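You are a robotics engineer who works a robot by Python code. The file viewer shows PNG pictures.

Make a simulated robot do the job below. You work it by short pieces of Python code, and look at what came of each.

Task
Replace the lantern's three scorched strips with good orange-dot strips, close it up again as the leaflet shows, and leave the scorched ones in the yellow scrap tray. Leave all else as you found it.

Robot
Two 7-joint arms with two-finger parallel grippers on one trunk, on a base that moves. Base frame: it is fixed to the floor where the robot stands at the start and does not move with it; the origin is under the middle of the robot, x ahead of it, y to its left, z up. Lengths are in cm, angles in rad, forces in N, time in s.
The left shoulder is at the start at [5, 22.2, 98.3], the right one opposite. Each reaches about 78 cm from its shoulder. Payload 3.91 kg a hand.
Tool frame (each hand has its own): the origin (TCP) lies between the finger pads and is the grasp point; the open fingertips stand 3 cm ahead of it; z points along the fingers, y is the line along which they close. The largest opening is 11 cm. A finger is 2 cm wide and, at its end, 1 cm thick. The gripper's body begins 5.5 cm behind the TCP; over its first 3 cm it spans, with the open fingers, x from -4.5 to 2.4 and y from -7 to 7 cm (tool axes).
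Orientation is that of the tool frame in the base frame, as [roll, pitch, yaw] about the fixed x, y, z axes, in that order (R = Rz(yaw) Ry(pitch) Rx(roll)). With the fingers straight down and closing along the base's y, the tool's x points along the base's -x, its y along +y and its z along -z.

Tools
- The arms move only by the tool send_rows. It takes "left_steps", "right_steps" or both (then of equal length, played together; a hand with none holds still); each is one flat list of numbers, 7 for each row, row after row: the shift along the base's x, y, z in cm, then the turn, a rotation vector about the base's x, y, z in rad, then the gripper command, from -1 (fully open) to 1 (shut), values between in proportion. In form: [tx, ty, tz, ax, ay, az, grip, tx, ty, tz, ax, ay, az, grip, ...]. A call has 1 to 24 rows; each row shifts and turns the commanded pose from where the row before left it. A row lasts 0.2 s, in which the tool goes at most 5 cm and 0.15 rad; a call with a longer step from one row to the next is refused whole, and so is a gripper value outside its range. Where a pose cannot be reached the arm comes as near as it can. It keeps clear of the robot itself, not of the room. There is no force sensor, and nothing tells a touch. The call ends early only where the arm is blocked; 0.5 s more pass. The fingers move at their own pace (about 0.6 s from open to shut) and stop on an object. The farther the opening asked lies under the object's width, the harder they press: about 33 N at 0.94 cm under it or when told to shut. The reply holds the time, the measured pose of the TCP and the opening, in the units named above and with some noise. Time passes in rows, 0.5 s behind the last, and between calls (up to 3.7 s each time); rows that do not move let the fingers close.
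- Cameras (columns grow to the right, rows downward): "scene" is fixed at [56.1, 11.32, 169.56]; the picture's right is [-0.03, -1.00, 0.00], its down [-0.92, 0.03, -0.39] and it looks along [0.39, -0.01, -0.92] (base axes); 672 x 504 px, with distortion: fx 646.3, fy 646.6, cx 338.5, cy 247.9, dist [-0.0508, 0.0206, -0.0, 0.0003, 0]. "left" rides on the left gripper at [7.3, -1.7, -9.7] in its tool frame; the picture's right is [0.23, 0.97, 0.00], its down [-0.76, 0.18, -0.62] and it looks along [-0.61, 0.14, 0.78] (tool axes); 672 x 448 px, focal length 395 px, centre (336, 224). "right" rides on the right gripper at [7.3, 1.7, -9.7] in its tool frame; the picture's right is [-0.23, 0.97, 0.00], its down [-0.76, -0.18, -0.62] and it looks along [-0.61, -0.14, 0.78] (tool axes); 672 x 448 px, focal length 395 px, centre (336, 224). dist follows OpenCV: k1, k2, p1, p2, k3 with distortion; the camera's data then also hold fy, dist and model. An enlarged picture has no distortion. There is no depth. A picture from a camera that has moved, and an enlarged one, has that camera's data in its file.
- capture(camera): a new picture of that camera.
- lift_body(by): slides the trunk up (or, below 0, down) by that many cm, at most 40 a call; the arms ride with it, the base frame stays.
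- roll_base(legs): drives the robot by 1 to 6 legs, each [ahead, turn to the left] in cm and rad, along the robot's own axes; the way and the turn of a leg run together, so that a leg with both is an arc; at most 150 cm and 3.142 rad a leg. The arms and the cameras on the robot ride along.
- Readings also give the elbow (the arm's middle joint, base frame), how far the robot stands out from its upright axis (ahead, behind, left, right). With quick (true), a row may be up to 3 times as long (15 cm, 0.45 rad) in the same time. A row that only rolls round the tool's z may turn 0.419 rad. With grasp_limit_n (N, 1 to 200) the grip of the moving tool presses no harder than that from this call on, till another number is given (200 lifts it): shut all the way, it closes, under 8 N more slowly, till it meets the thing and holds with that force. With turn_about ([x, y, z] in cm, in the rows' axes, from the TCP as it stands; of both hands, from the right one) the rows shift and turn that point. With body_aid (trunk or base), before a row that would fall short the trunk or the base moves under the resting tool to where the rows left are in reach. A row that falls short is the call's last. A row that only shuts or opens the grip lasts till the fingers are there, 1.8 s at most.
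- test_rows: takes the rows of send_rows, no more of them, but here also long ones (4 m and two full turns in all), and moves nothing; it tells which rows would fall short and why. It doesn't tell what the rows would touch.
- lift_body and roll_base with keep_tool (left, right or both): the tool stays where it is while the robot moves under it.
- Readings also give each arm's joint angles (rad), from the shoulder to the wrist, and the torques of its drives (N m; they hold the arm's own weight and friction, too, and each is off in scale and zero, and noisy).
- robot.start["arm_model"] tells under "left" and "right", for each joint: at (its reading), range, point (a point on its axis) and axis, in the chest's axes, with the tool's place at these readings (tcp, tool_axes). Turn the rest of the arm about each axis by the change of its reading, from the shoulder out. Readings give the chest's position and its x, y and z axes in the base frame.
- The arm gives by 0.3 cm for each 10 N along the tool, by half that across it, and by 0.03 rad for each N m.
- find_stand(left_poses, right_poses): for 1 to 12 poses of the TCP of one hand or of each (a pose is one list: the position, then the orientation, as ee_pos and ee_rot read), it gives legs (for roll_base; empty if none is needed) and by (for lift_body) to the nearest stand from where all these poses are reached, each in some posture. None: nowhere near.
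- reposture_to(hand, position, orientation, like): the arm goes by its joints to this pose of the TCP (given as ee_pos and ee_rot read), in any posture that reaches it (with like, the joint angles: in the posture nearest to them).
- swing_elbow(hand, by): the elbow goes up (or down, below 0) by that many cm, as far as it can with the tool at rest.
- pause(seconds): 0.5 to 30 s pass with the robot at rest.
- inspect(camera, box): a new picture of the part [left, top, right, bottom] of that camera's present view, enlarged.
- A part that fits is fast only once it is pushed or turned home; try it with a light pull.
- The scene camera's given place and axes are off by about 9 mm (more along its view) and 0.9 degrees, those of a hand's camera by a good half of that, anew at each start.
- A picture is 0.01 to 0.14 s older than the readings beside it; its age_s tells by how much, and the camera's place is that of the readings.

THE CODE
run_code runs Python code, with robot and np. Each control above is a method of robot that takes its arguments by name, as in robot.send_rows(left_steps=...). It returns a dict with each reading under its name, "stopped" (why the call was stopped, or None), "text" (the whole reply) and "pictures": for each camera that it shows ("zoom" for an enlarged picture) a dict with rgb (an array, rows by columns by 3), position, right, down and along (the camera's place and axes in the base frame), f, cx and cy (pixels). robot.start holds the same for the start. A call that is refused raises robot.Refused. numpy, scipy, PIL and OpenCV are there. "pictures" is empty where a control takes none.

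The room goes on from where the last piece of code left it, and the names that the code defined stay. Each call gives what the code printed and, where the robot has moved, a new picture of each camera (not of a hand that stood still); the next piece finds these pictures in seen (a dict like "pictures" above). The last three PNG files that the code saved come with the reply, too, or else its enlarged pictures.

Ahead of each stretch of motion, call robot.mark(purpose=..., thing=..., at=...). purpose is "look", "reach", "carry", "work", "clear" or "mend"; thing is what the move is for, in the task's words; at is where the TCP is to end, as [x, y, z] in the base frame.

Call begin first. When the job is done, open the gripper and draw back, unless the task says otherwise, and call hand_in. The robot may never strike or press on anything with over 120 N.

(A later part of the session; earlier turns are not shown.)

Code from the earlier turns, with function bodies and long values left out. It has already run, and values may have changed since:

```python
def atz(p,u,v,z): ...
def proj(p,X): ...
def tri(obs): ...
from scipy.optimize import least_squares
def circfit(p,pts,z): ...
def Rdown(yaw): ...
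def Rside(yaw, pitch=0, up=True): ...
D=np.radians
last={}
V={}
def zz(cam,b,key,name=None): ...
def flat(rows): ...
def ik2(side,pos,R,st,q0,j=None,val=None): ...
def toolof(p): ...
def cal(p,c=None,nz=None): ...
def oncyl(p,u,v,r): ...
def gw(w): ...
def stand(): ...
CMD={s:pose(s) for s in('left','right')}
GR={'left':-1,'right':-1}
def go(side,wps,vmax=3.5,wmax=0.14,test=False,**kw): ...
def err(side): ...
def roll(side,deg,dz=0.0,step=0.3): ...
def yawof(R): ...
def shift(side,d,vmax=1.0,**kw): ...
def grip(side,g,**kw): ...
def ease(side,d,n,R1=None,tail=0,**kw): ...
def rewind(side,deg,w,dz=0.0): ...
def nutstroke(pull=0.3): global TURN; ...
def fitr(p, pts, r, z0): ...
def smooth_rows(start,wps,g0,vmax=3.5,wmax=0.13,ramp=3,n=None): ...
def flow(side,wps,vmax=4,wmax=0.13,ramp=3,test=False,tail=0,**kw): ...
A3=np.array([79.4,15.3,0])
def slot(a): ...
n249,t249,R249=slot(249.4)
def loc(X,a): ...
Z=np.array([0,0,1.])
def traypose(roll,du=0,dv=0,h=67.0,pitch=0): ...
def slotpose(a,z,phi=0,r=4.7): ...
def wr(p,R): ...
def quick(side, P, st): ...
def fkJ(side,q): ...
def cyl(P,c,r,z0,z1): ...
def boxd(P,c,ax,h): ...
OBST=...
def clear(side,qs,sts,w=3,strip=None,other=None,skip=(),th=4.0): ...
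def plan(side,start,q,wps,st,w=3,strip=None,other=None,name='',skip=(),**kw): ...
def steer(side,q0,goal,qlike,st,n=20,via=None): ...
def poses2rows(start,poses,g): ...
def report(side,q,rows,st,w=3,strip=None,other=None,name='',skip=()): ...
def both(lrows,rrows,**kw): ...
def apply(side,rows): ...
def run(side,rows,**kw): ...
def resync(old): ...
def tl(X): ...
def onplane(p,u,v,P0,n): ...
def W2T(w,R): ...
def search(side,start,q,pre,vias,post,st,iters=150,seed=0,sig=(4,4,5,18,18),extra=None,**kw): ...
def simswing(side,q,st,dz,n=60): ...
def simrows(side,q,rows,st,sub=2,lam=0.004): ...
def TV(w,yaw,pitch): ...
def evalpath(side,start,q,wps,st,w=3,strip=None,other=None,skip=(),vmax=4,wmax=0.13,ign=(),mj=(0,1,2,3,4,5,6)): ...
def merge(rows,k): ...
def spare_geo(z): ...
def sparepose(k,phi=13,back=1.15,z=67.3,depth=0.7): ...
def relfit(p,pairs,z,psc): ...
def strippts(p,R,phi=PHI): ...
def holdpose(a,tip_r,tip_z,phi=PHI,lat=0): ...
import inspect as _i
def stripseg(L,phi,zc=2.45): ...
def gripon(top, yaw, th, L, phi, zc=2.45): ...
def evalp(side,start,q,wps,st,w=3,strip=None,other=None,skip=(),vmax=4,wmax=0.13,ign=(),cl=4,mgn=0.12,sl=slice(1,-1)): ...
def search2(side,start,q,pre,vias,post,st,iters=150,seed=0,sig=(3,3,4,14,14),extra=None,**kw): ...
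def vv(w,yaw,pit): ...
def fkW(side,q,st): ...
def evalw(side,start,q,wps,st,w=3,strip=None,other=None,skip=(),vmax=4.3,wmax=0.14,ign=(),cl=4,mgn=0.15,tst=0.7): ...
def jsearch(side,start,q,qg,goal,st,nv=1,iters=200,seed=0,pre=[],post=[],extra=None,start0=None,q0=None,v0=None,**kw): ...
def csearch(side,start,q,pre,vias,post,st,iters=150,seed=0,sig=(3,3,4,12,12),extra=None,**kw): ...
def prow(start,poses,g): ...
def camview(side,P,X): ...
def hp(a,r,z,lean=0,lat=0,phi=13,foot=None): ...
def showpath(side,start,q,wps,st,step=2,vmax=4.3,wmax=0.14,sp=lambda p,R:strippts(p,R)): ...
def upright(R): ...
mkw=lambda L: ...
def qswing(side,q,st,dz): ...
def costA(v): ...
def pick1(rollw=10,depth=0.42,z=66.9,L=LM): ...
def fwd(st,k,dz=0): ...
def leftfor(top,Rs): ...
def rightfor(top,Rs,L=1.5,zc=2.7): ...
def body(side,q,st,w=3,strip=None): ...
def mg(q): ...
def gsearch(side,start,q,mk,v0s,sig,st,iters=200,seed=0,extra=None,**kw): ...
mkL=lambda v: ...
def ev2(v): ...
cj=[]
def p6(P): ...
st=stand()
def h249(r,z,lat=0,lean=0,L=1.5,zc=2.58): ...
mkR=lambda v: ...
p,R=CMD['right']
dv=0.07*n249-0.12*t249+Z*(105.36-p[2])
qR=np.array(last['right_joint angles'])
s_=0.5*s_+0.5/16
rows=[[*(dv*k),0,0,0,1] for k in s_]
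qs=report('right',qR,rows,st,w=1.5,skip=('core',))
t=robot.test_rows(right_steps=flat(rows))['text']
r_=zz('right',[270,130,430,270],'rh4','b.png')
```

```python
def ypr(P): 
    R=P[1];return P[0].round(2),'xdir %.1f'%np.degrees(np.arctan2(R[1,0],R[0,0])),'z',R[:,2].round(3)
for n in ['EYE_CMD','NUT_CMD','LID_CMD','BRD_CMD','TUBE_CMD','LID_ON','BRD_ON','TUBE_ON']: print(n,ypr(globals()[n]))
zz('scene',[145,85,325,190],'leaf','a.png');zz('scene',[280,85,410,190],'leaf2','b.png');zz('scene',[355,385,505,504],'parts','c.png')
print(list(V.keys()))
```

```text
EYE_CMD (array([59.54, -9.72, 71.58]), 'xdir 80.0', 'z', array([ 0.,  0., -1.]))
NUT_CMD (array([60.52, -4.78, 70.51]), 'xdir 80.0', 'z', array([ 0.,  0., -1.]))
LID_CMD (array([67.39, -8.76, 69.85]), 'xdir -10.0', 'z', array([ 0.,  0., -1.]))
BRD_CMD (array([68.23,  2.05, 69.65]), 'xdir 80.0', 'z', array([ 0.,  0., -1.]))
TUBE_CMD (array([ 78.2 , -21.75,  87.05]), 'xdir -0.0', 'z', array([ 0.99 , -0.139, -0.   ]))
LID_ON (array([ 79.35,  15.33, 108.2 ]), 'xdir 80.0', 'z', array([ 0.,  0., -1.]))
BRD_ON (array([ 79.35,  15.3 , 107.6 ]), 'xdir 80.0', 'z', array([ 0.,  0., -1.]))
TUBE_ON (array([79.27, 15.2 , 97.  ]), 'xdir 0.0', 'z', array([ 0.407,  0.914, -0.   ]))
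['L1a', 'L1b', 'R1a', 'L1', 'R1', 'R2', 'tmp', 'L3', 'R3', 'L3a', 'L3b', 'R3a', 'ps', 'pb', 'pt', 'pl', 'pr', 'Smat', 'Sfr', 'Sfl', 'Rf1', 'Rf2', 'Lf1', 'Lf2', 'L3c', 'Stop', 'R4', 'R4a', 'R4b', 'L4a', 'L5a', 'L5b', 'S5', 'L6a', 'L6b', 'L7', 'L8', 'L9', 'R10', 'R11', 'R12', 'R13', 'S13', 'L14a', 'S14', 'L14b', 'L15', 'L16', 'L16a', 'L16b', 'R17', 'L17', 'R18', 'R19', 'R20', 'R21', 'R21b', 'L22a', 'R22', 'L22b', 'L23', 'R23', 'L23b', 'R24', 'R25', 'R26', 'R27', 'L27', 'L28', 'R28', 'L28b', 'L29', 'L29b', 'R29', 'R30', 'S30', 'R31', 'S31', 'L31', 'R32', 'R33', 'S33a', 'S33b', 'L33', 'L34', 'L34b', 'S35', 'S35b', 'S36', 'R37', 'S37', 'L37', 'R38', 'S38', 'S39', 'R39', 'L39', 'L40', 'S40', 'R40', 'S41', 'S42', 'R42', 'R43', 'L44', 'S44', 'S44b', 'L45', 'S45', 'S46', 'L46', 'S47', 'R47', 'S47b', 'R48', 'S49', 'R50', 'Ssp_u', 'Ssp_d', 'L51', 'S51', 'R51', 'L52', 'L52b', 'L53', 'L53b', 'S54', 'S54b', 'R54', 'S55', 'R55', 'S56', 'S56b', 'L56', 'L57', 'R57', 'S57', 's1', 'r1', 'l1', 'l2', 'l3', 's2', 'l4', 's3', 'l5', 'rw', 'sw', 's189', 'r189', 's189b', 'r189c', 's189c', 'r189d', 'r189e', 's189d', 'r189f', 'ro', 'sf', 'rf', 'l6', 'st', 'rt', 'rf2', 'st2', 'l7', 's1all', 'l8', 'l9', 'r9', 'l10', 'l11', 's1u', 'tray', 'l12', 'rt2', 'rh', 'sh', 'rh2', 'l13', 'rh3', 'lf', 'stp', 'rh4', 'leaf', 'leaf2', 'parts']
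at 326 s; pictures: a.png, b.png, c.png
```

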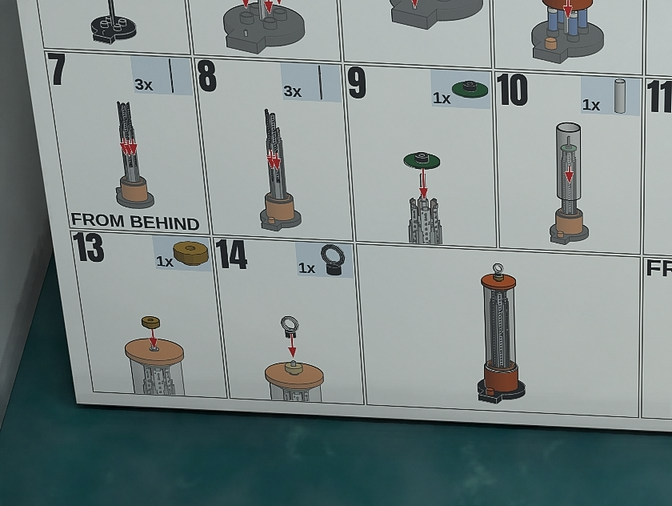

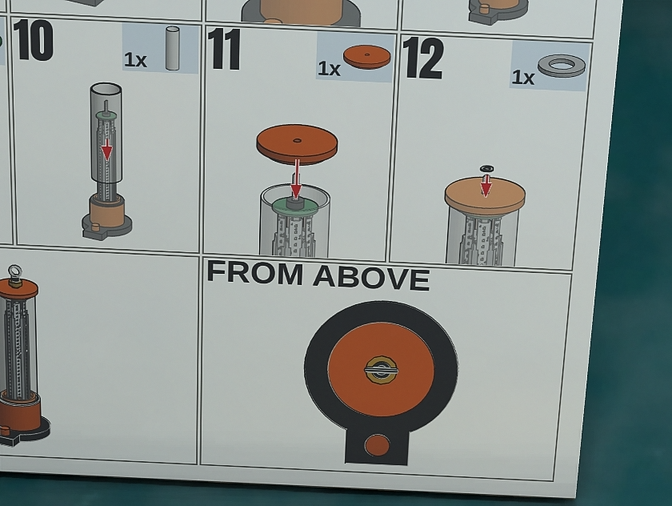

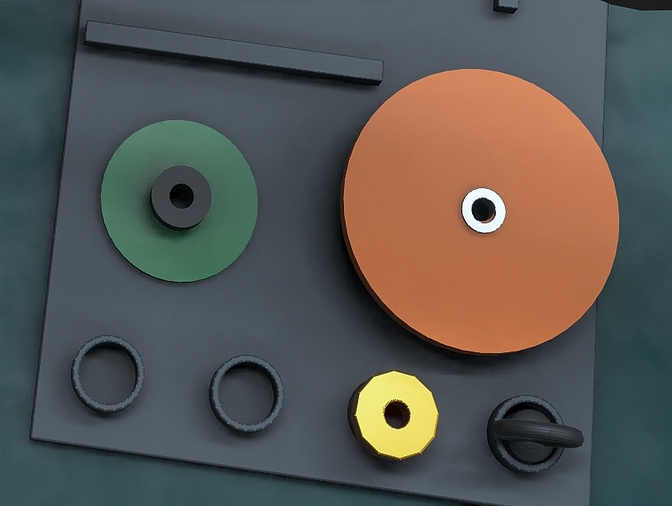

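```python
pp=cal(V['parts'])
print('hub',atz(pp,181,195,67.85),'lid washer',atz(pp,484,210,68.55),'nut',atz(pp,397,413,68.9),'ring',atz(pp,538,428,70.7))
st=stand();qR=np.array(last['right_joint angles']);PR=CMD['right'];qL=np.array(last['left_joint angles']);othL=body('left',qL,st,3)
preB=(np.array([68.3,2.0,76.0]),Rdown(D(80)))
backR=(PR[0]-4*PR[1][:,2]+[0,0,0.5],PR[1],gw(3.6))
wB=csearch('right',PR,qR,[backR],[[[72,3,92,75,45]],[[72,3,96,75,30]]],[preB],st,iters=120,seed=0,w=3.6,other=othL,cl=3.5,mgn=0.25)
_,qb,_=plan('right',PR,qR,wB+[(np.array([68.3,2.0,70.1]),preB[1])],st,w=3.6,other=othL,vmax=4.3,wmax=0.14)
showpath('right',PR,qR,wB,st,step=3,sp=lambda p,R:(p,p+3*R[:,2]))
flow('right',wB,4.3,0.14,test=True);
```

```text
hub [68.4253952   2.06857033 67.85      ] lid washer [67.40133009 -8.80351192 68.55      ] nut [60.60736599 -4.87621884 68.9       ] ring [59.85051036 -9.38110961 70.7       ]
36.8 (16, 39, 3.8, 6, 6, 0.0, 0.27, array([ 1.67,  0.26, -2.57,  1.68, -1.55,  0.6 ,  0.08]), array([ 65., -14., 119.])) [[77.0, 1.0, 93.0, 75.0, 51.0]]
 right 17 rows; end q [ 1.49  0.22 -2.57  1.51 -1.6   0.56  0.06] elb [ 65. -13. 114.] miss 0.0 margin 0.0 j 3 row 16 dq 0.35
    {('core', 'fing'): (2.8, 0), ('table', 'fing'): (3.3, 16), ('core', 'cam'): (3.9, 16)}
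0 [ 77.  11. 105.] yaw 70 pit -0 roll 0 foot [ 79.  13. 105.] d 1.2 [ 1.01  0.91 -1.27  1.88 -0.09  0.17 -1.85] [ 55. -31. 107.]
3 [ 76.   5. 105.] yaw 71 pit 12 roll 1 foot [ 77.   8. 104.] d 5.5 [ 1.41  1.11 -1.68  1.95 -0.22  0.25 -1.58] [ 53. -35. 115.]
6 [77.  2. 99.] yaw 73 pit 34 roll 1 foot [77.  4. 97.] d 8.2 [ 1.9   0.99 -2.26  1.88 -0.5   0.33 -1.2 ] [ 55. -33. 122.]
9 [77.  1. 92.] yaw 76 pit 56 roll 0 foot [77.  3. 89.] d 9.7 [ 2.01  0.66 -2.56  1.77 -0.62  0.35 -0.96] [ 60. -26. 126.]
12 [72.  2. 82.] yaw 78 pit 78 roll 0 foot [72.  2. 79.] d 10.3 [ 1.84  0.43 -2.56  1.75 -1.35  0.47 -0.19] [ 64. -19. 123.]
15 [68.  2. 76.] yaw 165 pit 90 roll -0 foot [68.  2. 73.] d 11.0 [ 1.67  0.26 -2.57  1.68 -1.55  0.6   0.08] [ 65. -14. 119.]
15 [68.  2. 76.] yaw 165 pit 90 roll -0 foot [68.  2. 73.] d 11.0 [ 1.67  0.26 -2.57  1.68 -1.55  0.6   0.08] [ 65. -14. 119.]
16 every row is in reach
at 326 s; pictures: scene
```

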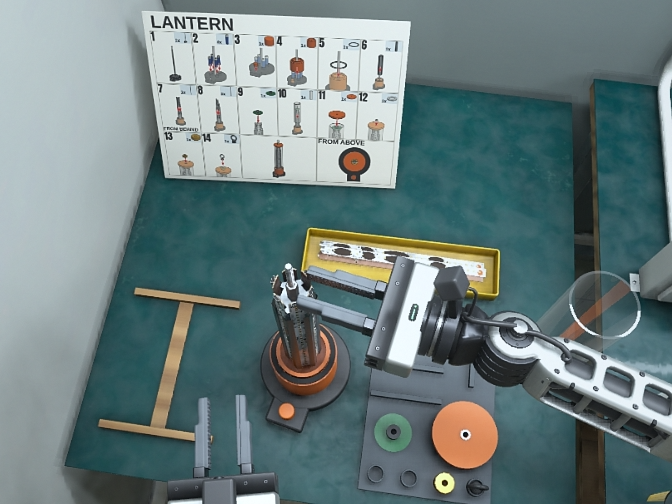

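```python
for sd,vi in enumerate([[[72,6,94,80,15],[69,4,82,85,55]],[[74,5,95,90,20],[70,3,82,90,60]]]):
    w_=csearch('right',PR,qR,[backR],[vi],[preB],st,iters=260,seed=sd,w=3.6,other=othL,cl=3.5,mgn=0.45)
    showpath('right',PR,qR,w_,st,step=3,sp=lambda p,R:(p,p+3*R[:,2]));cj.append(w_)
```

```text
28.0 (22, 40, 4.9, 6, 6, 0.45, 0.25, array([ 1.39,  0.52, -2.11,  1.68, -1.84,  0.97,  0.01]), array([ 63., -21., 112.])) [[68.0, 7.0, 95.0, 88.0, -19.0], [64.0, 6.0, 91.0, 103.0, 25.0]]
0 [ 78.  11. 105.] yaw 70 pit -0 roll 0 foot [ 79.  13. 105.] d 1.3 [ 1.01  0.91 -1.27  1.88 -0.09  0.17 -1.85] [ 55. -31. 107.]
3 [ 72.   7. 101.] yaw 79 pit -9 roll -0 foot [ 73.  10. 102.] d 6.2 [ 0.61  0.96 -1.02  1.86 -0.01  0.55 -2.11] [ 49. -33. 103.]
6 [67.  6. 94.] yaw 92 pit -10 roll 1 foot [67.  9. 95.] d 11.4 [ 0.52  0.91 -1.1   1.71 -0.11  0.87 -2.19] [ 49. -32. 101.]
9 [64.  6. 93.] yaw 98 pit 12 roll 1 foot [64.  9. 92.] d 13.9 [ 0.81  1.04 -1.35  1.86 -0.46  0.72 -1.83] [ 51. -34. 106.]
12 [64.  5. 90.] yaw 101 pit 34 roll -1 foot [64.  8. 88.] d 14.7 [ 1.15  1.04 -1.65  1.96 -0.94  0.64 -1.27] [ 53. -34. 110.]
15 [65.  4. 86.] yaw 97 pit 56 roll -3 foot [65.  6. 83.] d 14.2 [ 1.41  0.92 -1.95  2.   -1.51  0.63 -0.55] [ 57. -31. 113.]
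18 [67.  3. 80.] yaw 94 pit 78 roll -2 foot [67.  3. 77.] d 12.5 [ 1.43  0.68 -2.07  1.86 -1.81  0.84 -0.09] [ 61. -25. 113.]
21 [68.  2. 76.] yaw 165 pit 90 roll -0 foot [68.  2. 73.] d 11.0 [ 1.39  0.52 -2.11  1.68 -1.84  0.97  0.01] [ 63. -21. 112.]
21 [68.  2. 76.] yaw 165 pit 90 roll -0 foot [68.  2. 73.] d 11.0 [ 1.39  0.52 -2.11  1.68 -1.84  0.97  0.01] [ 63. -21. 112.]
22.9 (16, 46, 4.1, 6, 6, 0.46, 0.21, array([ 1.38,  0.52, -2.1 ,  1.68, -1.84,  0.99,  0.01]), array([ 63., -21., 111.])) [[70.0, -5.0, 99.0, 83.0, 29.0], [67.0, -4.0, 84.0, 90.0, 73.0]]
0 [ 77.  11. 105.] yaw 70 pit -0 roll 0 foot [ 79.  13. 105.] d 1.2 [ 1.01  0.91 -1.27  1.88 -0.09  0.17 -1.85] [ 55. -31. 107.]
3 [ 74.   1. 104.] yaw 75 pit 12 roll 1 foot [ 74.   4. 104.] d 10.3 [ 1.28  1.26 -1.56  1.99 -0.25  0.44 -1.62] [ 49. -37. 114.]
6 [70. -5. 98.] yaw 84 pit 33 roll 0 foot [70. -3. 97.] d 17.3 [ 1.46  1.36 -1.76  1.98 -0.74  0.72 -1.28] [ 47. -39. 116.]
9 [68. -5. 91.] yaw 87 pit 56 roll 1 foot [68. -3. 88.] d 18.9 [ 1.55  1.21 -1.94  2.05 -1.35  0.75 -0.77] [ 51. -37. 116.]
12 [67. -3. 82.] yaw 89 pit 79 roll -0 foot [67. -2. 79.] d 16.5 [ 1.49  0.86 -2.08  1.94 -1.79  0.87 -0.26] [ 58. -30. 115.]
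15 [68.  2. 76.] yaw 165 pit 90 roll -0 foot [68.  2. 73.] d 11.0 [ 1.38  0.52 -2.1   1.68 -1.84  0.99  0.01] [ 63. -21. 111.]
15 [68.  2. 76.] yaw 165 pit 90 roll -0 foot [68.  2. 73.] d 11.0 [ 1.38  0.52 -2.1   1.68 -1.84  0.99  0.01] [ 63. -21. 111.]
at 326 s; pictures: none, as the robot has not moved
```

```python
rows=smooth_rows(PR,cj[-1],GR['right'],4.0,0.13);t=robot.test_rows(right_steps=flat(rows))['text'];print(len(rows),t);assert 'every row' in t
robot.mark(purpose='reach',thing='green board',at=[68.4,2.0,70.1])
run('right',rows)
r_=zz('right',[230,10,430,160],'rb','a.png');s=zz('scene',[260,255,330,325],'six','b.png')
```

```text
17 every row is in reach
right at [68.5   2.01 75.91] err [ 0.2   0.01 -0.09] [-0.03  0.5  -0.07] w 3.61 q [1.356, 0.531, -2.063, 1.674, -1.848, 1.009, -0.002] elb [62.38, -21.06, 110.86] tq [9.7, 1.21, 3.35, 1.67, -0.12, -0.08, -0.02]
at 330 s; pictures: scene, right, left, a.png, b.png
```

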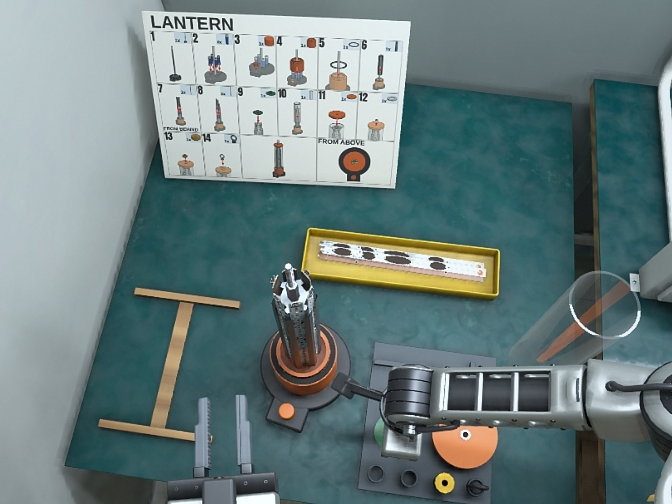

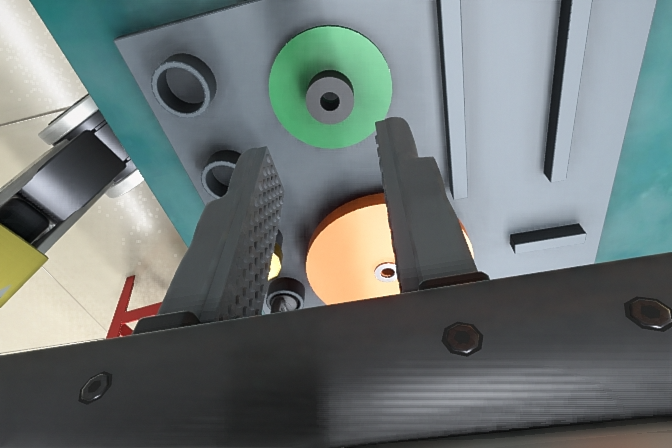

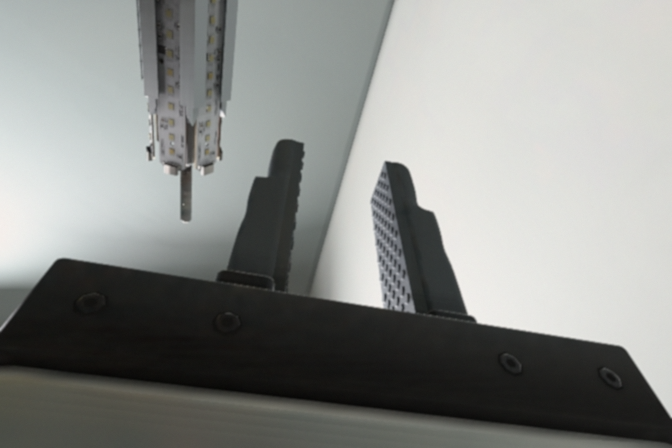

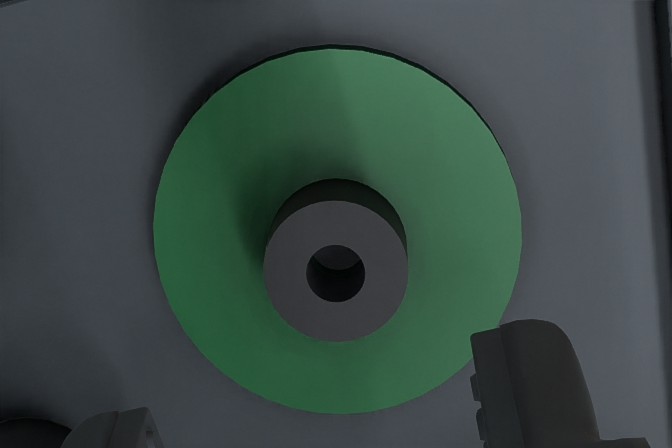

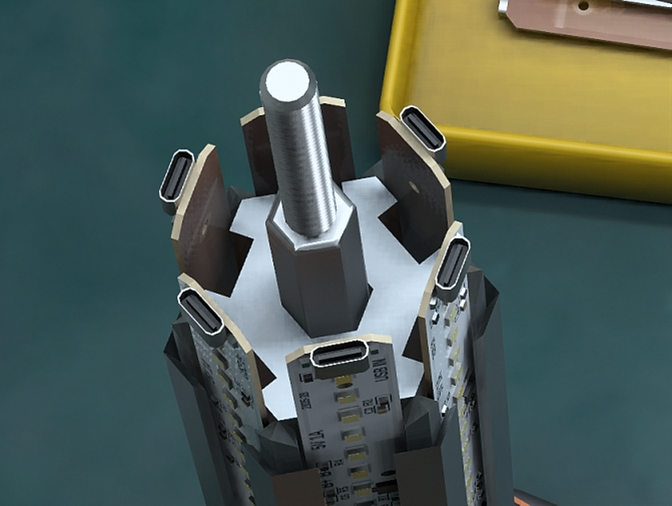

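```python
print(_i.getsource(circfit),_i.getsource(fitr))
pr_=cal(V['rb']);tp,tR=toolof(V['rb'])
X,er=tri([(pr_,335.5,273),(pp,181,195)]);print(X,er,(tR.T@(X-tp)).round(2),tp)
for z in (67.6,67.85,68.1):
    Pn=np.array([atz(pr_,*uv,z) for uv in [(263,270),(408,268),(335,200),(335,342)]]);c=Pn.mean(0);print(z,c.round(2),np.linalg.norm(Pn-c,axis=1).round(3),(tR.T@(atz(pr_,335.5,273,z)-tp)).round(2))
Pn=np.array([atz(pp,*uv,67.85) for uv in [(151,195),(211,195)]]);print(np.linalg.norm(Pn[0]-Pn[1])/2)
```

```text
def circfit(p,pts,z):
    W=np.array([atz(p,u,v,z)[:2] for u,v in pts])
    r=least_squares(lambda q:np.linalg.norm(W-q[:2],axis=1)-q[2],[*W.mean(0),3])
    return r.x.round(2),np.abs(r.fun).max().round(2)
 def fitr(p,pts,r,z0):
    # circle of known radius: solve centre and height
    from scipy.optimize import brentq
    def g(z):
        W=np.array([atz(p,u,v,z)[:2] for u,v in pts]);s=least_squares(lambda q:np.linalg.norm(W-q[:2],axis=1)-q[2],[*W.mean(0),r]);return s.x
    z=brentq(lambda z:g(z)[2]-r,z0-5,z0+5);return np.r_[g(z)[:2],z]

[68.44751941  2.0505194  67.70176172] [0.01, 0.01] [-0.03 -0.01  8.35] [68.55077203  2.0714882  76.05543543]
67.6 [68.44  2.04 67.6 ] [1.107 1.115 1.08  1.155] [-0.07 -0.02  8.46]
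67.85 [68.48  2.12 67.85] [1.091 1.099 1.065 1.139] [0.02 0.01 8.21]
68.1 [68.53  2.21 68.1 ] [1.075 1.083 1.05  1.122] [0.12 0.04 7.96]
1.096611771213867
at 330 s; pictures: none, as the robot has not moved
```

```python
ease('right',[-0.05,-0.01,-5.93],6)
grip('right',1,grasp_limit_n=25)
r_=zz('right',[230,60,430,220],'rb2','a.png')
pr_=cal(V['rb2']);tp,tR=toolof(V['rb2']);print(proj(pr_,tp+tR@[0,0,2.35]))
st=stand();qR=np.array(last['right_joint angles']);PR=CMD['right']
hvB=(np.array([79.4,15.3,114.8]),Rdown(D(80)))
wB=[(PR[0]+[0,-0.3,12],PR[1]),(np.array([71,3,104.]),PR[1]),(np.array([75,9,115.5]),PR[1]),hvB]
_,qb,_=plan('right',PR,qR,wB,st,w=2.2,other=othL,strip=(-3,3,3.5))
showpath('right',PR,qR,wB,st,step=2,sp=lambda p,R:(p+3.5*R[:,2],p+3.6*R[:,2]))
flow('right',wB,test=True);
```

```text
right at [68.31  2.04 69.9 ] err [ 0.06  0.05 -0.17] [0.05 0.61 0.04] w 3.61 q [1.232, 0.452, -2.1, 1.494, -1.887, 0.899, -0.038] elb [62.17, -19.21, 107.36] tq [9.38, 1.33, 2.88, 1.31, -0.1, -0.01, -0.03]
right at [68.3   1.99 70.02] err [ 0.05  0.   -0.05] [0.05 0.61 0.04] w 2.03 q [1.232, 0.454, -2.1, 1.496, -1.888, 0.899, -0.038] elb [62.17, -19.21, 107.36] tq [9.7, 0.47, 3.2, 1.26, -0.08, 0.03, -0.04]
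[326.31538851 304.30852658]
 right 19 rows; end q [ 1.96  0.06 -1.69  0.94 -1.19  1.73 -0.39] elb [ 63.  -8. 129.] miss 0.0 margin 0.28 j 6 row 18 dq 0.18
    {('table', 'fing'): (3.8, 0), ('table', 'strip'): (0.2, 0), ('core', 'cam'): (3.8, 6), ('core', 'strip'): (0.9, 18)}
0 [68.  2. 71.] yaw 169 pit 89 roll -1 foot [68.  2. 67.] d 10.1 [ 1.24  0.46 -2.1   1.51 -1.89  0.91 -0.03] [ 62. -20. 108.]
2 [68.  2. 77.] yaw 169 pit 89 roll -1 foot [68.  2. 73.] d 11.1 [ 1.37  0.54 -2.07  1.69 -1.84  1.   -0.  ] [ 63. -22. 111.]
4 [68.  2. 84.] yaw 169 pit 89 roll -1 foot [68.  2. 81.] d 13.2 [ 1.53  0.62 -2.02  1.85 -1.73  1.13  0.  ] [ 62. -24. 116.]
6 [69.  2. 92.] yaw 169 pit 89 roll -1 foot [69.  2. 89.] d 14.1 [ 1.69  0.66 -1.93  1.92 -1.57  1.27 -0.03] [ 62. -25. 120.]
8 [ 70.   3. 100.] yaw 169 pit 89 roll -1 foot [70.  3. 96.] d 12.9 [ 1.82  0.65 -1.84  1.88 -1.41  1.41 -0.08] [ 61. -25. 123.]
10 [ 72.   4. 107.] yaw 169 pit 89 roll -1 foot [ 72.   4. 104.] d 11.5 [ 1.93  0.6  -1.75  1.76 -1.26  1.55 -0.14] [ 61. -23. 126.]
12 [ 74.   7. 115.] yaw 169 pit 89 roll -1 foot [ 74.   7. 111.] d 9.2 [ 2.02  0.42 -1.68  1.48 -1.16  1.69 -0.22] [ 62. -18. 130.]
14 [ 78.  13. 115.] yaw 169 pit 89 roll -1 foot [ 78.  13. 112.] d 3.5 [ 1.99  0.19 -1.68  1.14 -1.17  1.72 -0.32] [ 63. -11. 129.]
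16 [ 79.  15. 115.] yaw 169 pit 89 roll -1 foot [ 79.  15. 111.] d 1.6 [ 1.96  0.06 -1.69  0.94 -1.19  1.73 -0.39] [ 63.  -8. 129.]
16 [ 79.  15. 115.] yaw 169 pit 89 roll -1 foot [ 79.  15. 111.] d 1.6 [ 1.96  0.06 -1.69  0.94 -1.19  1.73 -0.39] [ 63.  -8. 129.]
17 every row is in reach
at 332 s; pictures: scene, right, left, a.png
```

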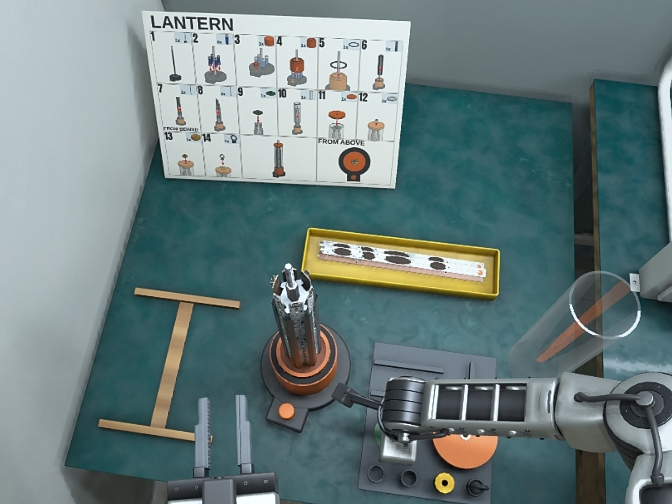

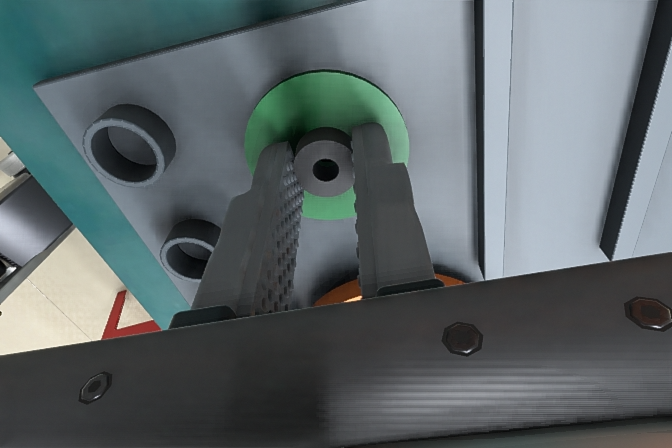

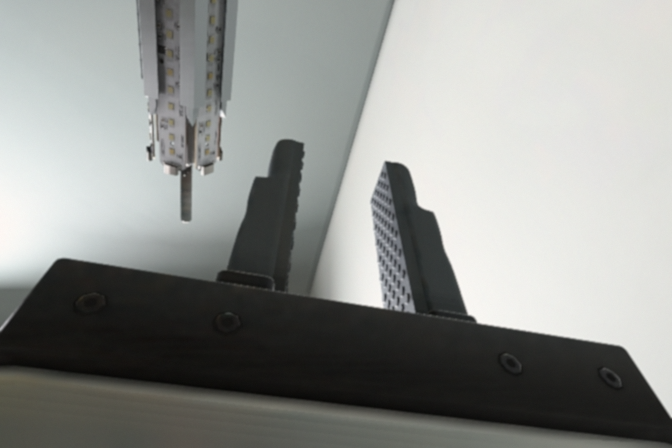

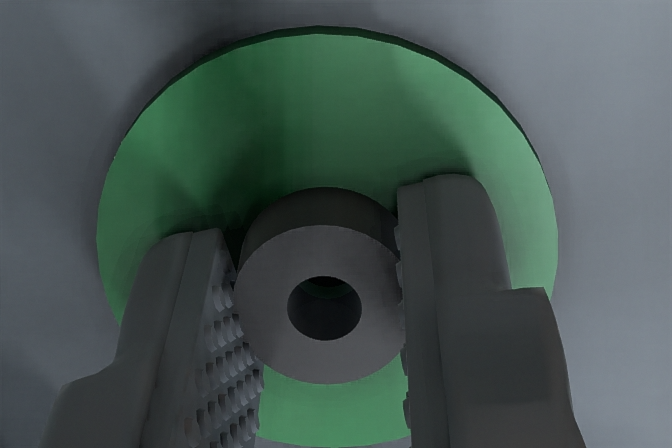

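```python
robot.mark(purpose='carry',thing='green board onto the rod',at=[79.4,15.3,107.9])
hvB=(np.array([79.4,15.3,114.2]),PR[1]);wB[-1]=hvB
flow('right',wB,3.6,0.13)
r_=zz('right',[240,0,420,200],'rb3','a.png');l_=zz('left',[120,160,260,270],'lb3','b.png')
```

```text
right at [ 79.73  15.29 114.16] err [ 0.33 -0.01 -0.04] [0.05 0.61 0.04] w 2.03 q [1.95, 0.066, -1.689, 0.939, -1.203, 1.723, -0.396] elb [63.26, -7.8, 128.21] tq [11.92, 2.61, 3.37, -1.11, -0.1, -0.05, -0.07]
at 337 s; pictures: scene, right, left, a.png, b.png
```

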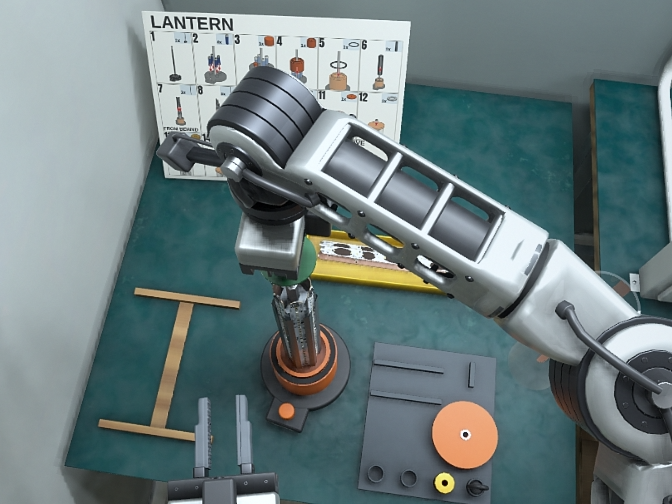

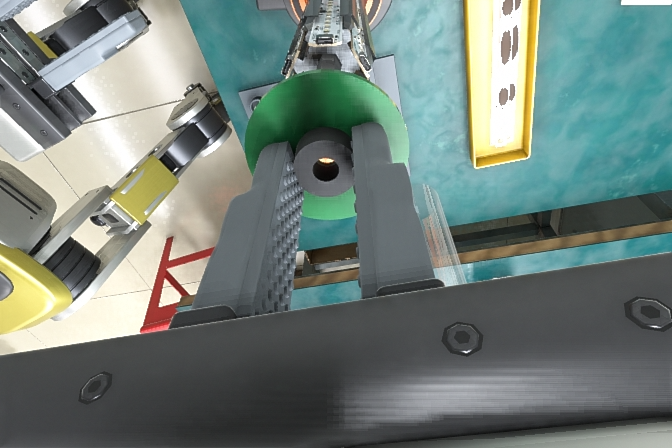

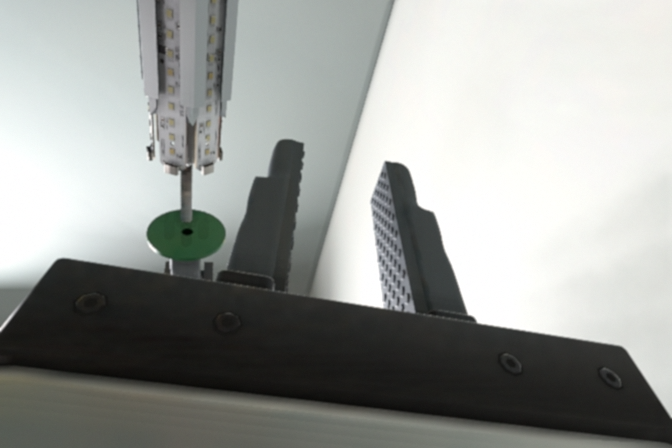

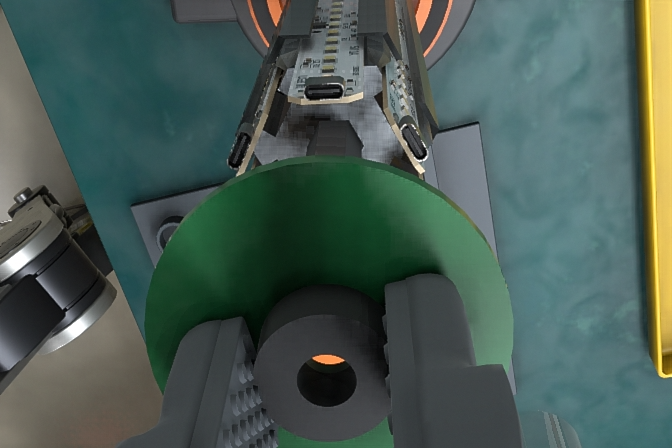

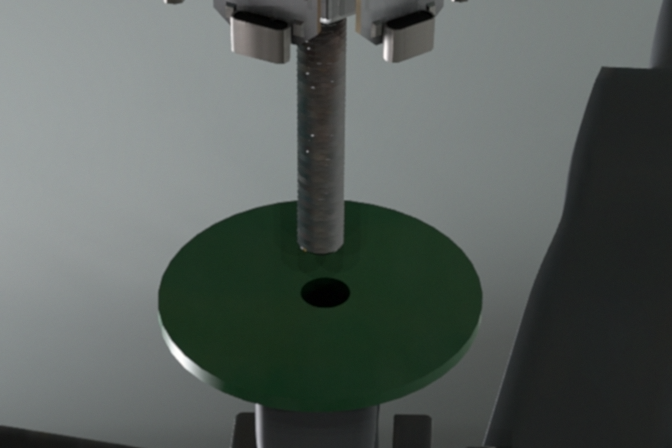

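```python
p6_=cal(V['six']);pr_=cal(V['rb3']);tp,tR=toolof(V['rb3'])
ROD=atz(p6_,288,81,109.5);print('rod',ROD)
U69=atz(p6_,178,177,104.08);U129=atz(p6_,201,311,104.08);U9=A3+2.2*slot(9.4)[0]+104.08*Z
U189=atz(p6_,340,355,104.08);U249=atz(p6_,452,264,104.08);U309=atz(p6_,423,128,104.08)
def fitd(p,XU): 
    r=least_squares(lambda d:np.concatenate([proj(p,X+d)-np.array(uv) for X,uv in XU]),np.zeros(3));return r.x,np.abs(r.fun).max()
d,e=fitd(pr_,[(U69,(325,92)),(U129,(240,151)),(U9,(414,142))]);print(d,e)
holeT=tR.T@(onplane(pr_,326.5,380,tp+2.35*tR[:,2],tR[:,2])-tp);print('hole in tool',holeT)
hole=tp+tR@holeT+1.18*np.array([0,0,-1]);print('hole - rod',(hole-(ROD+d)).round(3))
r2=least_squares(lambda d:np.concatenate([proj(pr_,X+np.r_[d,0.0])-np.array(uv) for X,uv in [(U69,(325,92)),(U129,(240,151)),(U9,(414,142))]]),np.zeros(2));print(r2.x,(hole-(ROD+np.r_[r2.x,0])).round(3))
pl_=cal(V['lb3']);print('left: rod',proj(pl_,ROD),proj(pl_,ROD+[0,0,1.15]),proj(pl_,ROD+[0.2,0,1.15]),proj(pl_,ROD+[0,0.2,1.15]))
```

```text
rod [ 79.50196188  15.31681894 109.5       ]
[-0.03117919 -0.01755911 -0.15144446] 1.3125647370068236
hole in tool [-0.02948056 -0.03415192  2.35      ]
hole - rod [ 0.148 -0.034  1.348]
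[-0.00883482  0.01871843] [ 0.126 -0.07   1.197]
left: rod [321.53344953 245.47100825] [321.15228581 292.44505058] [323.82645155 285.69289886] [332.15315207 294.07014502]
at 337 s; pictures: none, as the robot has not moved
```

```python
run('right',[[-0.14,-0.02,-0.3,0,0,0,1],[0,0,-0.45,0,0,0,1],[0,0,-0.45,0,0,0,1],[0,0,-0.45,0,0,0,1],[0,0,-0.55,0,0,0,1],[0,0,-0.5,0,0,0,1]])
r_=zz('right',[240,40,420,220],'rb4','a.png');l_=zz('left',[120,150,260,260],'lb4','b.png')
```

```text
right at [ 79.33  15.22 111.43] err [ 0.07 -0.06 -0.07] [0.14 0.48 0.16] w 2.03 q [1.911, 0.096, -1.703, 1.019, -1.222, 1.669, -0.358] elb [63.67, -8.43, 127.12] tq [11.55, 2.56, 3.52, -1.48, -0.13, -0.06, 0.01]
at 338 s; pictures: scene, right, a.png, b.png
```

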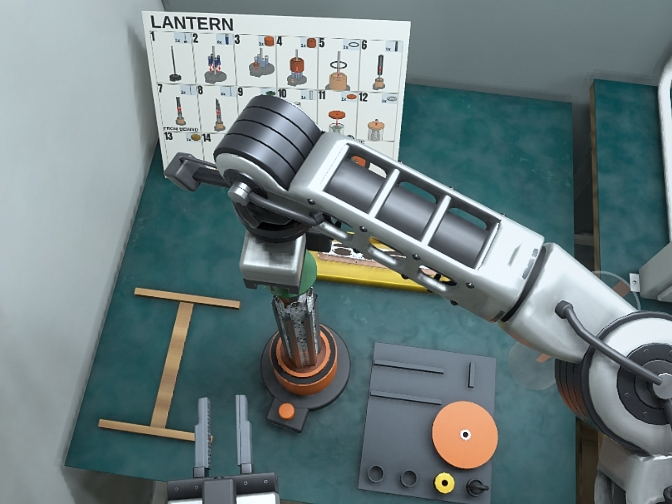

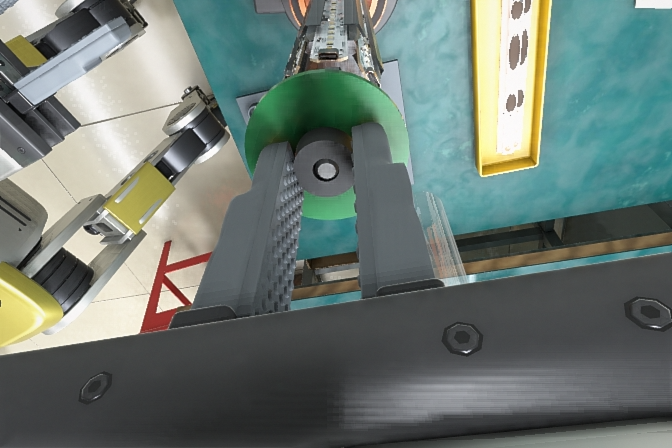

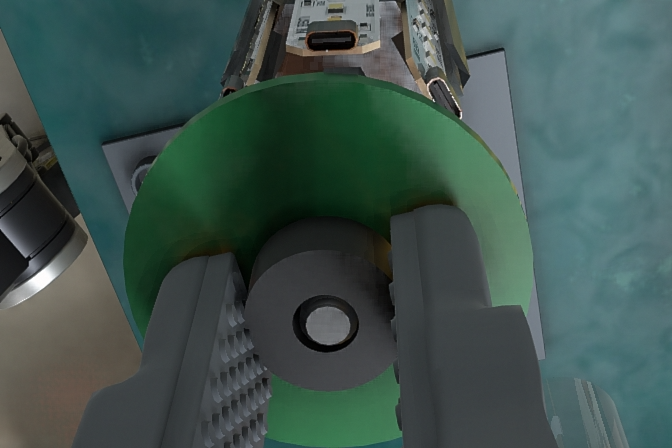

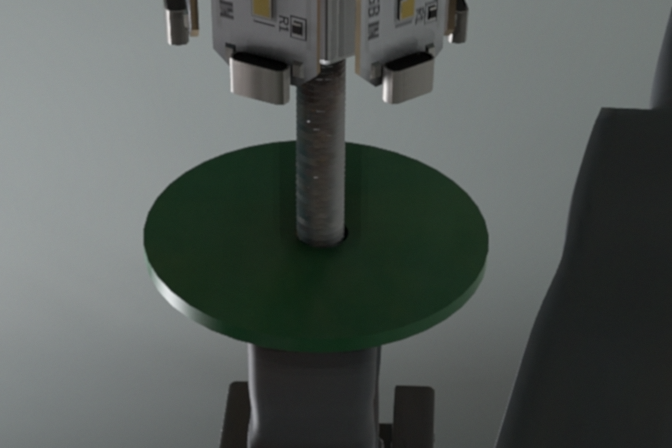

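```python
pl_=cal(V['lb4'])
for z in (108.0,108.2,108.4): print(z,proj(pl_,np.r_[ROD[:2],z]).round(0),circfit(pl_,[(143,236),(489,240),(316,140),(318,336)],z))
print(proj(pl_,U189),proj(pl_,U129))
```

```text
108.0 [321. 221.] (array([79.23, 15.4 ,  2.84]), np.float64(0.02))
108.2 [321. 230.] (array([79.48, 15.34,  2.87]), np.float64(0.02))
108.4 [321. 239.] (array([79.73, 15.28,  2.9 ]), np.float64(0.02))
[259.86012617  97.31659889] [407.24984667  95.36491314]
at 338 s; pictures: none, as the robot has not moved
```

```python
ease('right',[0,-0.02,-3.85],7)
l_=zz('left',[120,120,260,230],'lb5','b.png');r_=zz('right',[240,40,420,240],'rb5','a.png')
```

```text
right at [ 79.41  15.44 107.67] err [0.15 0.18 0.02] [0.14 0.48 0.16] w 2.03 q [1.85, 0.117, -1.73, 1.079, -1.258, 1.597, -0.332] elb [64.09, -8.67, 125.41] tq [12.24, 1.47, 3.34, -1.29, -0.09, 0.01, -0.05]
at 340 s; pictures: scene, right, b.png, a.png
```

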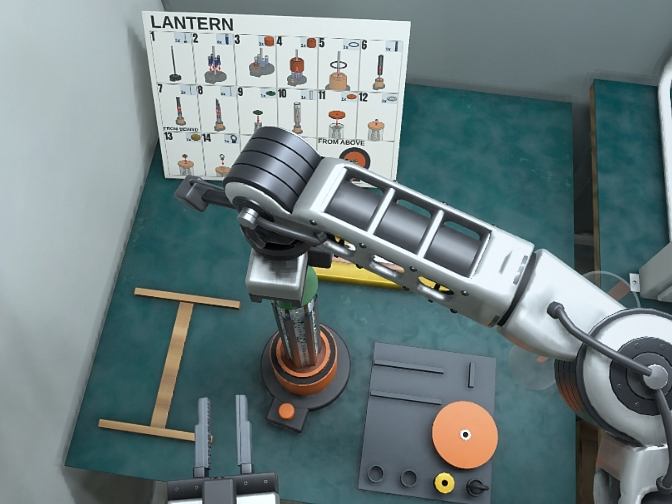

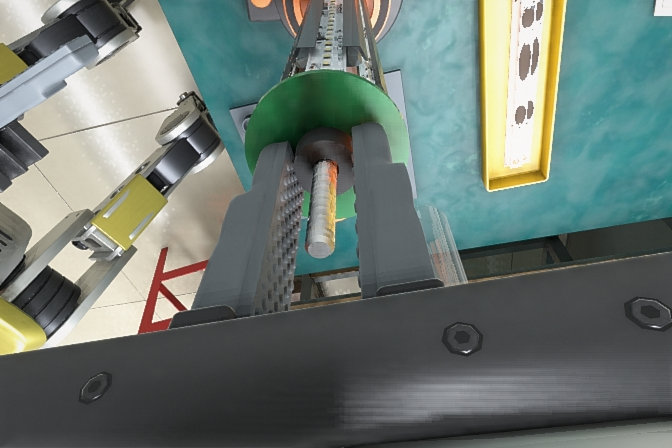

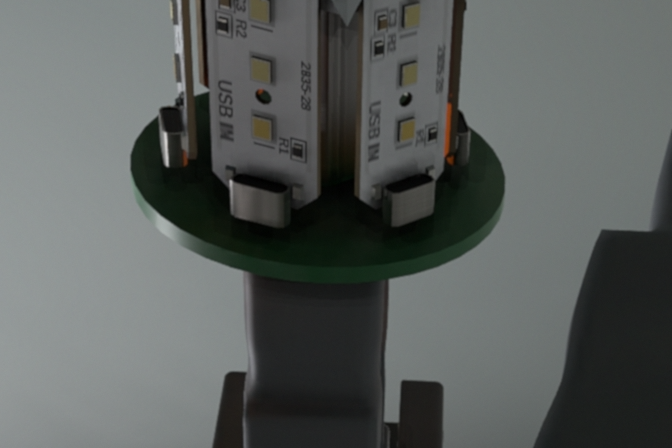

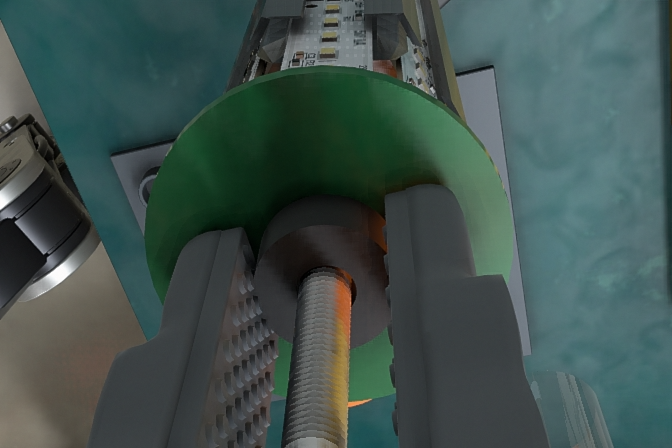

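```python
pl_=cal(V['lb5'])
for z in (104.3,104.45,104.6): print(z,circfit(pl_,[(131,168),(504,178),(318,267),(200,245),(440,250)],z))
robot.mark(purpose='clear',thing='green board',at=[79.4,15.3,114])
grip('right',gw(3.6))
l_=zz('left',[120,120,260,230],'lb6','b.png')
```

```text
104.3 (array([79.42, 15.33,  2.87]), np.float64(0.07))
104.45 (array([79.66, 15.28,  2.9 ]), np.float64(0.07))
104.6 (array([79.9 , 15.22,  2.93]), np.float64(0.07))
right at [ 79.42  15.44 107.66] err [0.16 0.18 0.01] [0.21 0.52 0.04] w 3.54 q [1.85, 0.117, -1.73, 1.077, -1.258, 1.597, -0.332] elb [64.09, -8.67, 125.41] tq [12.13, 1.86, 3.73, -1.06, -0.13, 0.09, -0.02]
at 340 s; pictures: scene, right, b.png
```

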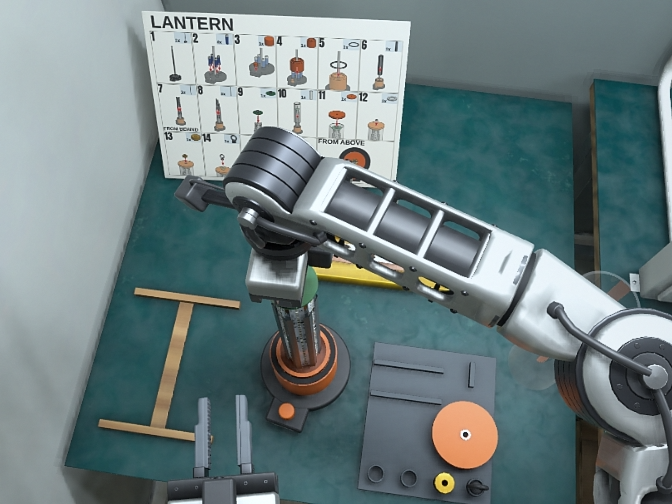

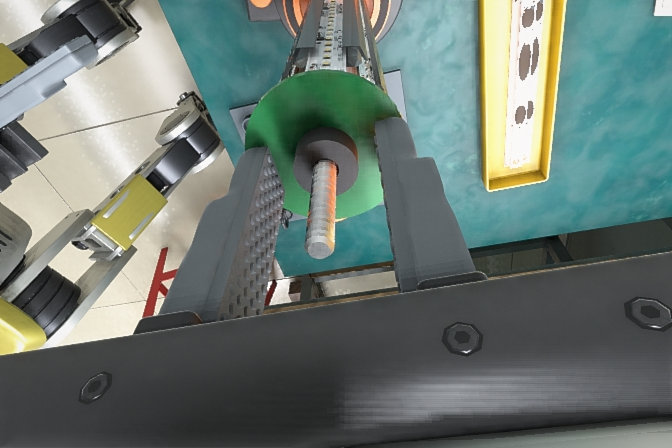

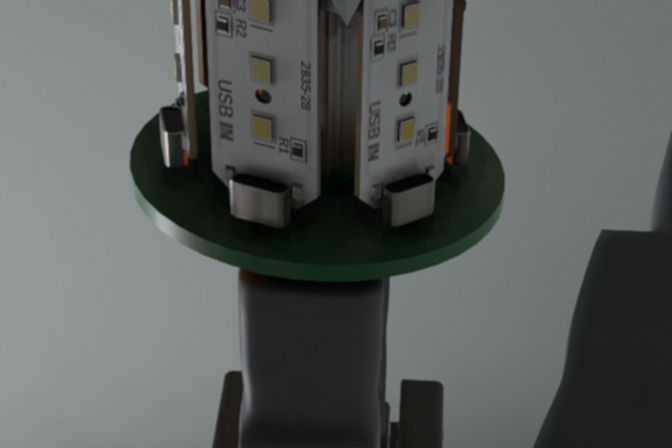

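```python
st=stand();qR=np.array(last['right_joint angles']);PR=CMD['right']
TUBE=np.array([78.5,-21.8])
for yaw in (-8,10,25,35,45):
    R=Rside(D(yaw));g=(np.r_[TUBE,87.4]-0.3*R[:,2],R);pre=(g[0]-8.5*R[:,2],R)
    for seed in ([0.6,0.7,-0.9,1.8,0.5,0.6,-2.0],[0.3,0.5,-0.6,1.8,-0.5,0.6,-1.2],[0.6,0.7,-0.9,1.8,-1.5,-0.6,0]):
        q_,e,el=ik2('right',*pre,st,np.array(seed));print(yaw,round(e,3),q_.round(2),el.round(0),{k:v[0] for k,v in clear('right',[q_],st,11,th=5).items()})
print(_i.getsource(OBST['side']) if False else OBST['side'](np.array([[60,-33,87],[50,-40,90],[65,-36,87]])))
```

```text
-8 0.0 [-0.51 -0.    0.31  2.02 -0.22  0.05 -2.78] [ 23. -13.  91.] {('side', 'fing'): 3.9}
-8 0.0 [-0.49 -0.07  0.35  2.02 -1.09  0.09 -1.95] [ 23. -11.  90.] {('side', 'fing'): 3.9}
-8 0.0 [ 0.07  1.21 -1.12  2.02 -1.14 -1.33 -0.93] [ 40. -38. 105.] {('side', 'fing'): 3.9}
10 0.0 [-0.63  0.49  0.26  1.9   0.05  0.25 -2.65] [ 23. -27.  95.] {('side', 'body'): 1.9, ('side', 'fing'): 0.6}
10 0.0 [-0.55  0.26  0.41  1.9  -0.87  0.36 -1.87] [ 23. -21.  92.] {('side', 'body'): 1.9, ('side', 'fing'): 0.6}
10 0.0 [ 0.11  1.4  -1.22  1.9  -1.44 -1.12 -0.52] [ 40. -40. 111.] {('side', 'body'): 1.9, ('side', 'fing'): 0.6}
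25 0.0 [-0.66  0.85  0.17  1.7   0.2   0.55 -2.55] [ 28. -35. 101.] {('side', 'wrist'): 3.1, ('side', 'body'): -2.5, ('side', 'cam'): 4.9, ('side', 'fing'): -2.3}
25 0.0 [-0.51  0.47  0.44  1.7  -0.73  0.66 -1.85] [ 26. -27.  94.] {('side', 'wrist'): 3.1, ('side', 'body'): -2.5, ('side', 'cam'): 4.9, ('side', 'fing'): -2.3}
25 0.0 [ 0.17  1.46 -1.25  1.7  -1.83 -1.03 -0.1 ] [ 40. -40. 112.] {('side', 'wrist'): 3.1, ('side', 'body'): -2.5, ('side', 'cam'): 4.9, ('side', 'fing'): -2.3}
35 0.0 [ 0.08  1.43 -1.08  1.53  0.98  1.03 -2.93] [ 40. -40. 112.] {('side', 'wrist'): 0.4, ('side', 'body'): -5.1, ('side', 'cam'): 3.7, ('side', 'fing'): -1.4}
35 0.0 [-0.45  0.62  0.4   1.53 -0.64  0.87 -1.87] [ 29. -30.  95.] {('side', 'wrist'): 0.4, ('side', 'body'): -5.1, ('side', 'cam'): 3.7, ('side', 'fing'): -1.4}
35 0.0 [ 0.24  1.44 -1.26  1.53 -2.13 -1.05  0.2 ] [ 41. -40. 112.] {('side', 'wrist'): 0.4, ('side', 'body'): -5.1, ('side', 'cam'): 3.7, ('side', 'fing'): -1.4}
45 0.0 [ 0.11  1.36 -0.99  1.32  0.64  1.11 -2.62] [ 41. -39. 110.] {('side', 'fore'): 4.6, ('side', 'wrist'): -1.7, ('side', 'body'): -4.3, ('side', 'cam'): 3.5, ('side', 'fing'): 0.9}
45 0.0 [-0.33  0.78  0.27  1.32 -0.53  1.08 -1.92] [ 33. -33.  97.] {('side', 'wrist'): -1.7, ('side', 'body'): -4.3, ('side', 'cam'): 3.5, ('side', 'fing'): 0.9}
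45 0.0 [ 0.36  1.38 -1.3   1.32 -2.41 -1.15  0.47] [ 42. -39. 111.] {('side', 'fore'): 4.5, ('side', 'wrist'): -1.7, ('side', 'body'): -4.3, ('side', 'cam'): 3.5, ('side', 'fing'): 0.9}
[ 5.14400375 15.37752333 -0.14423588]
at 340 s; pictures: none, as the robot has not moved
```

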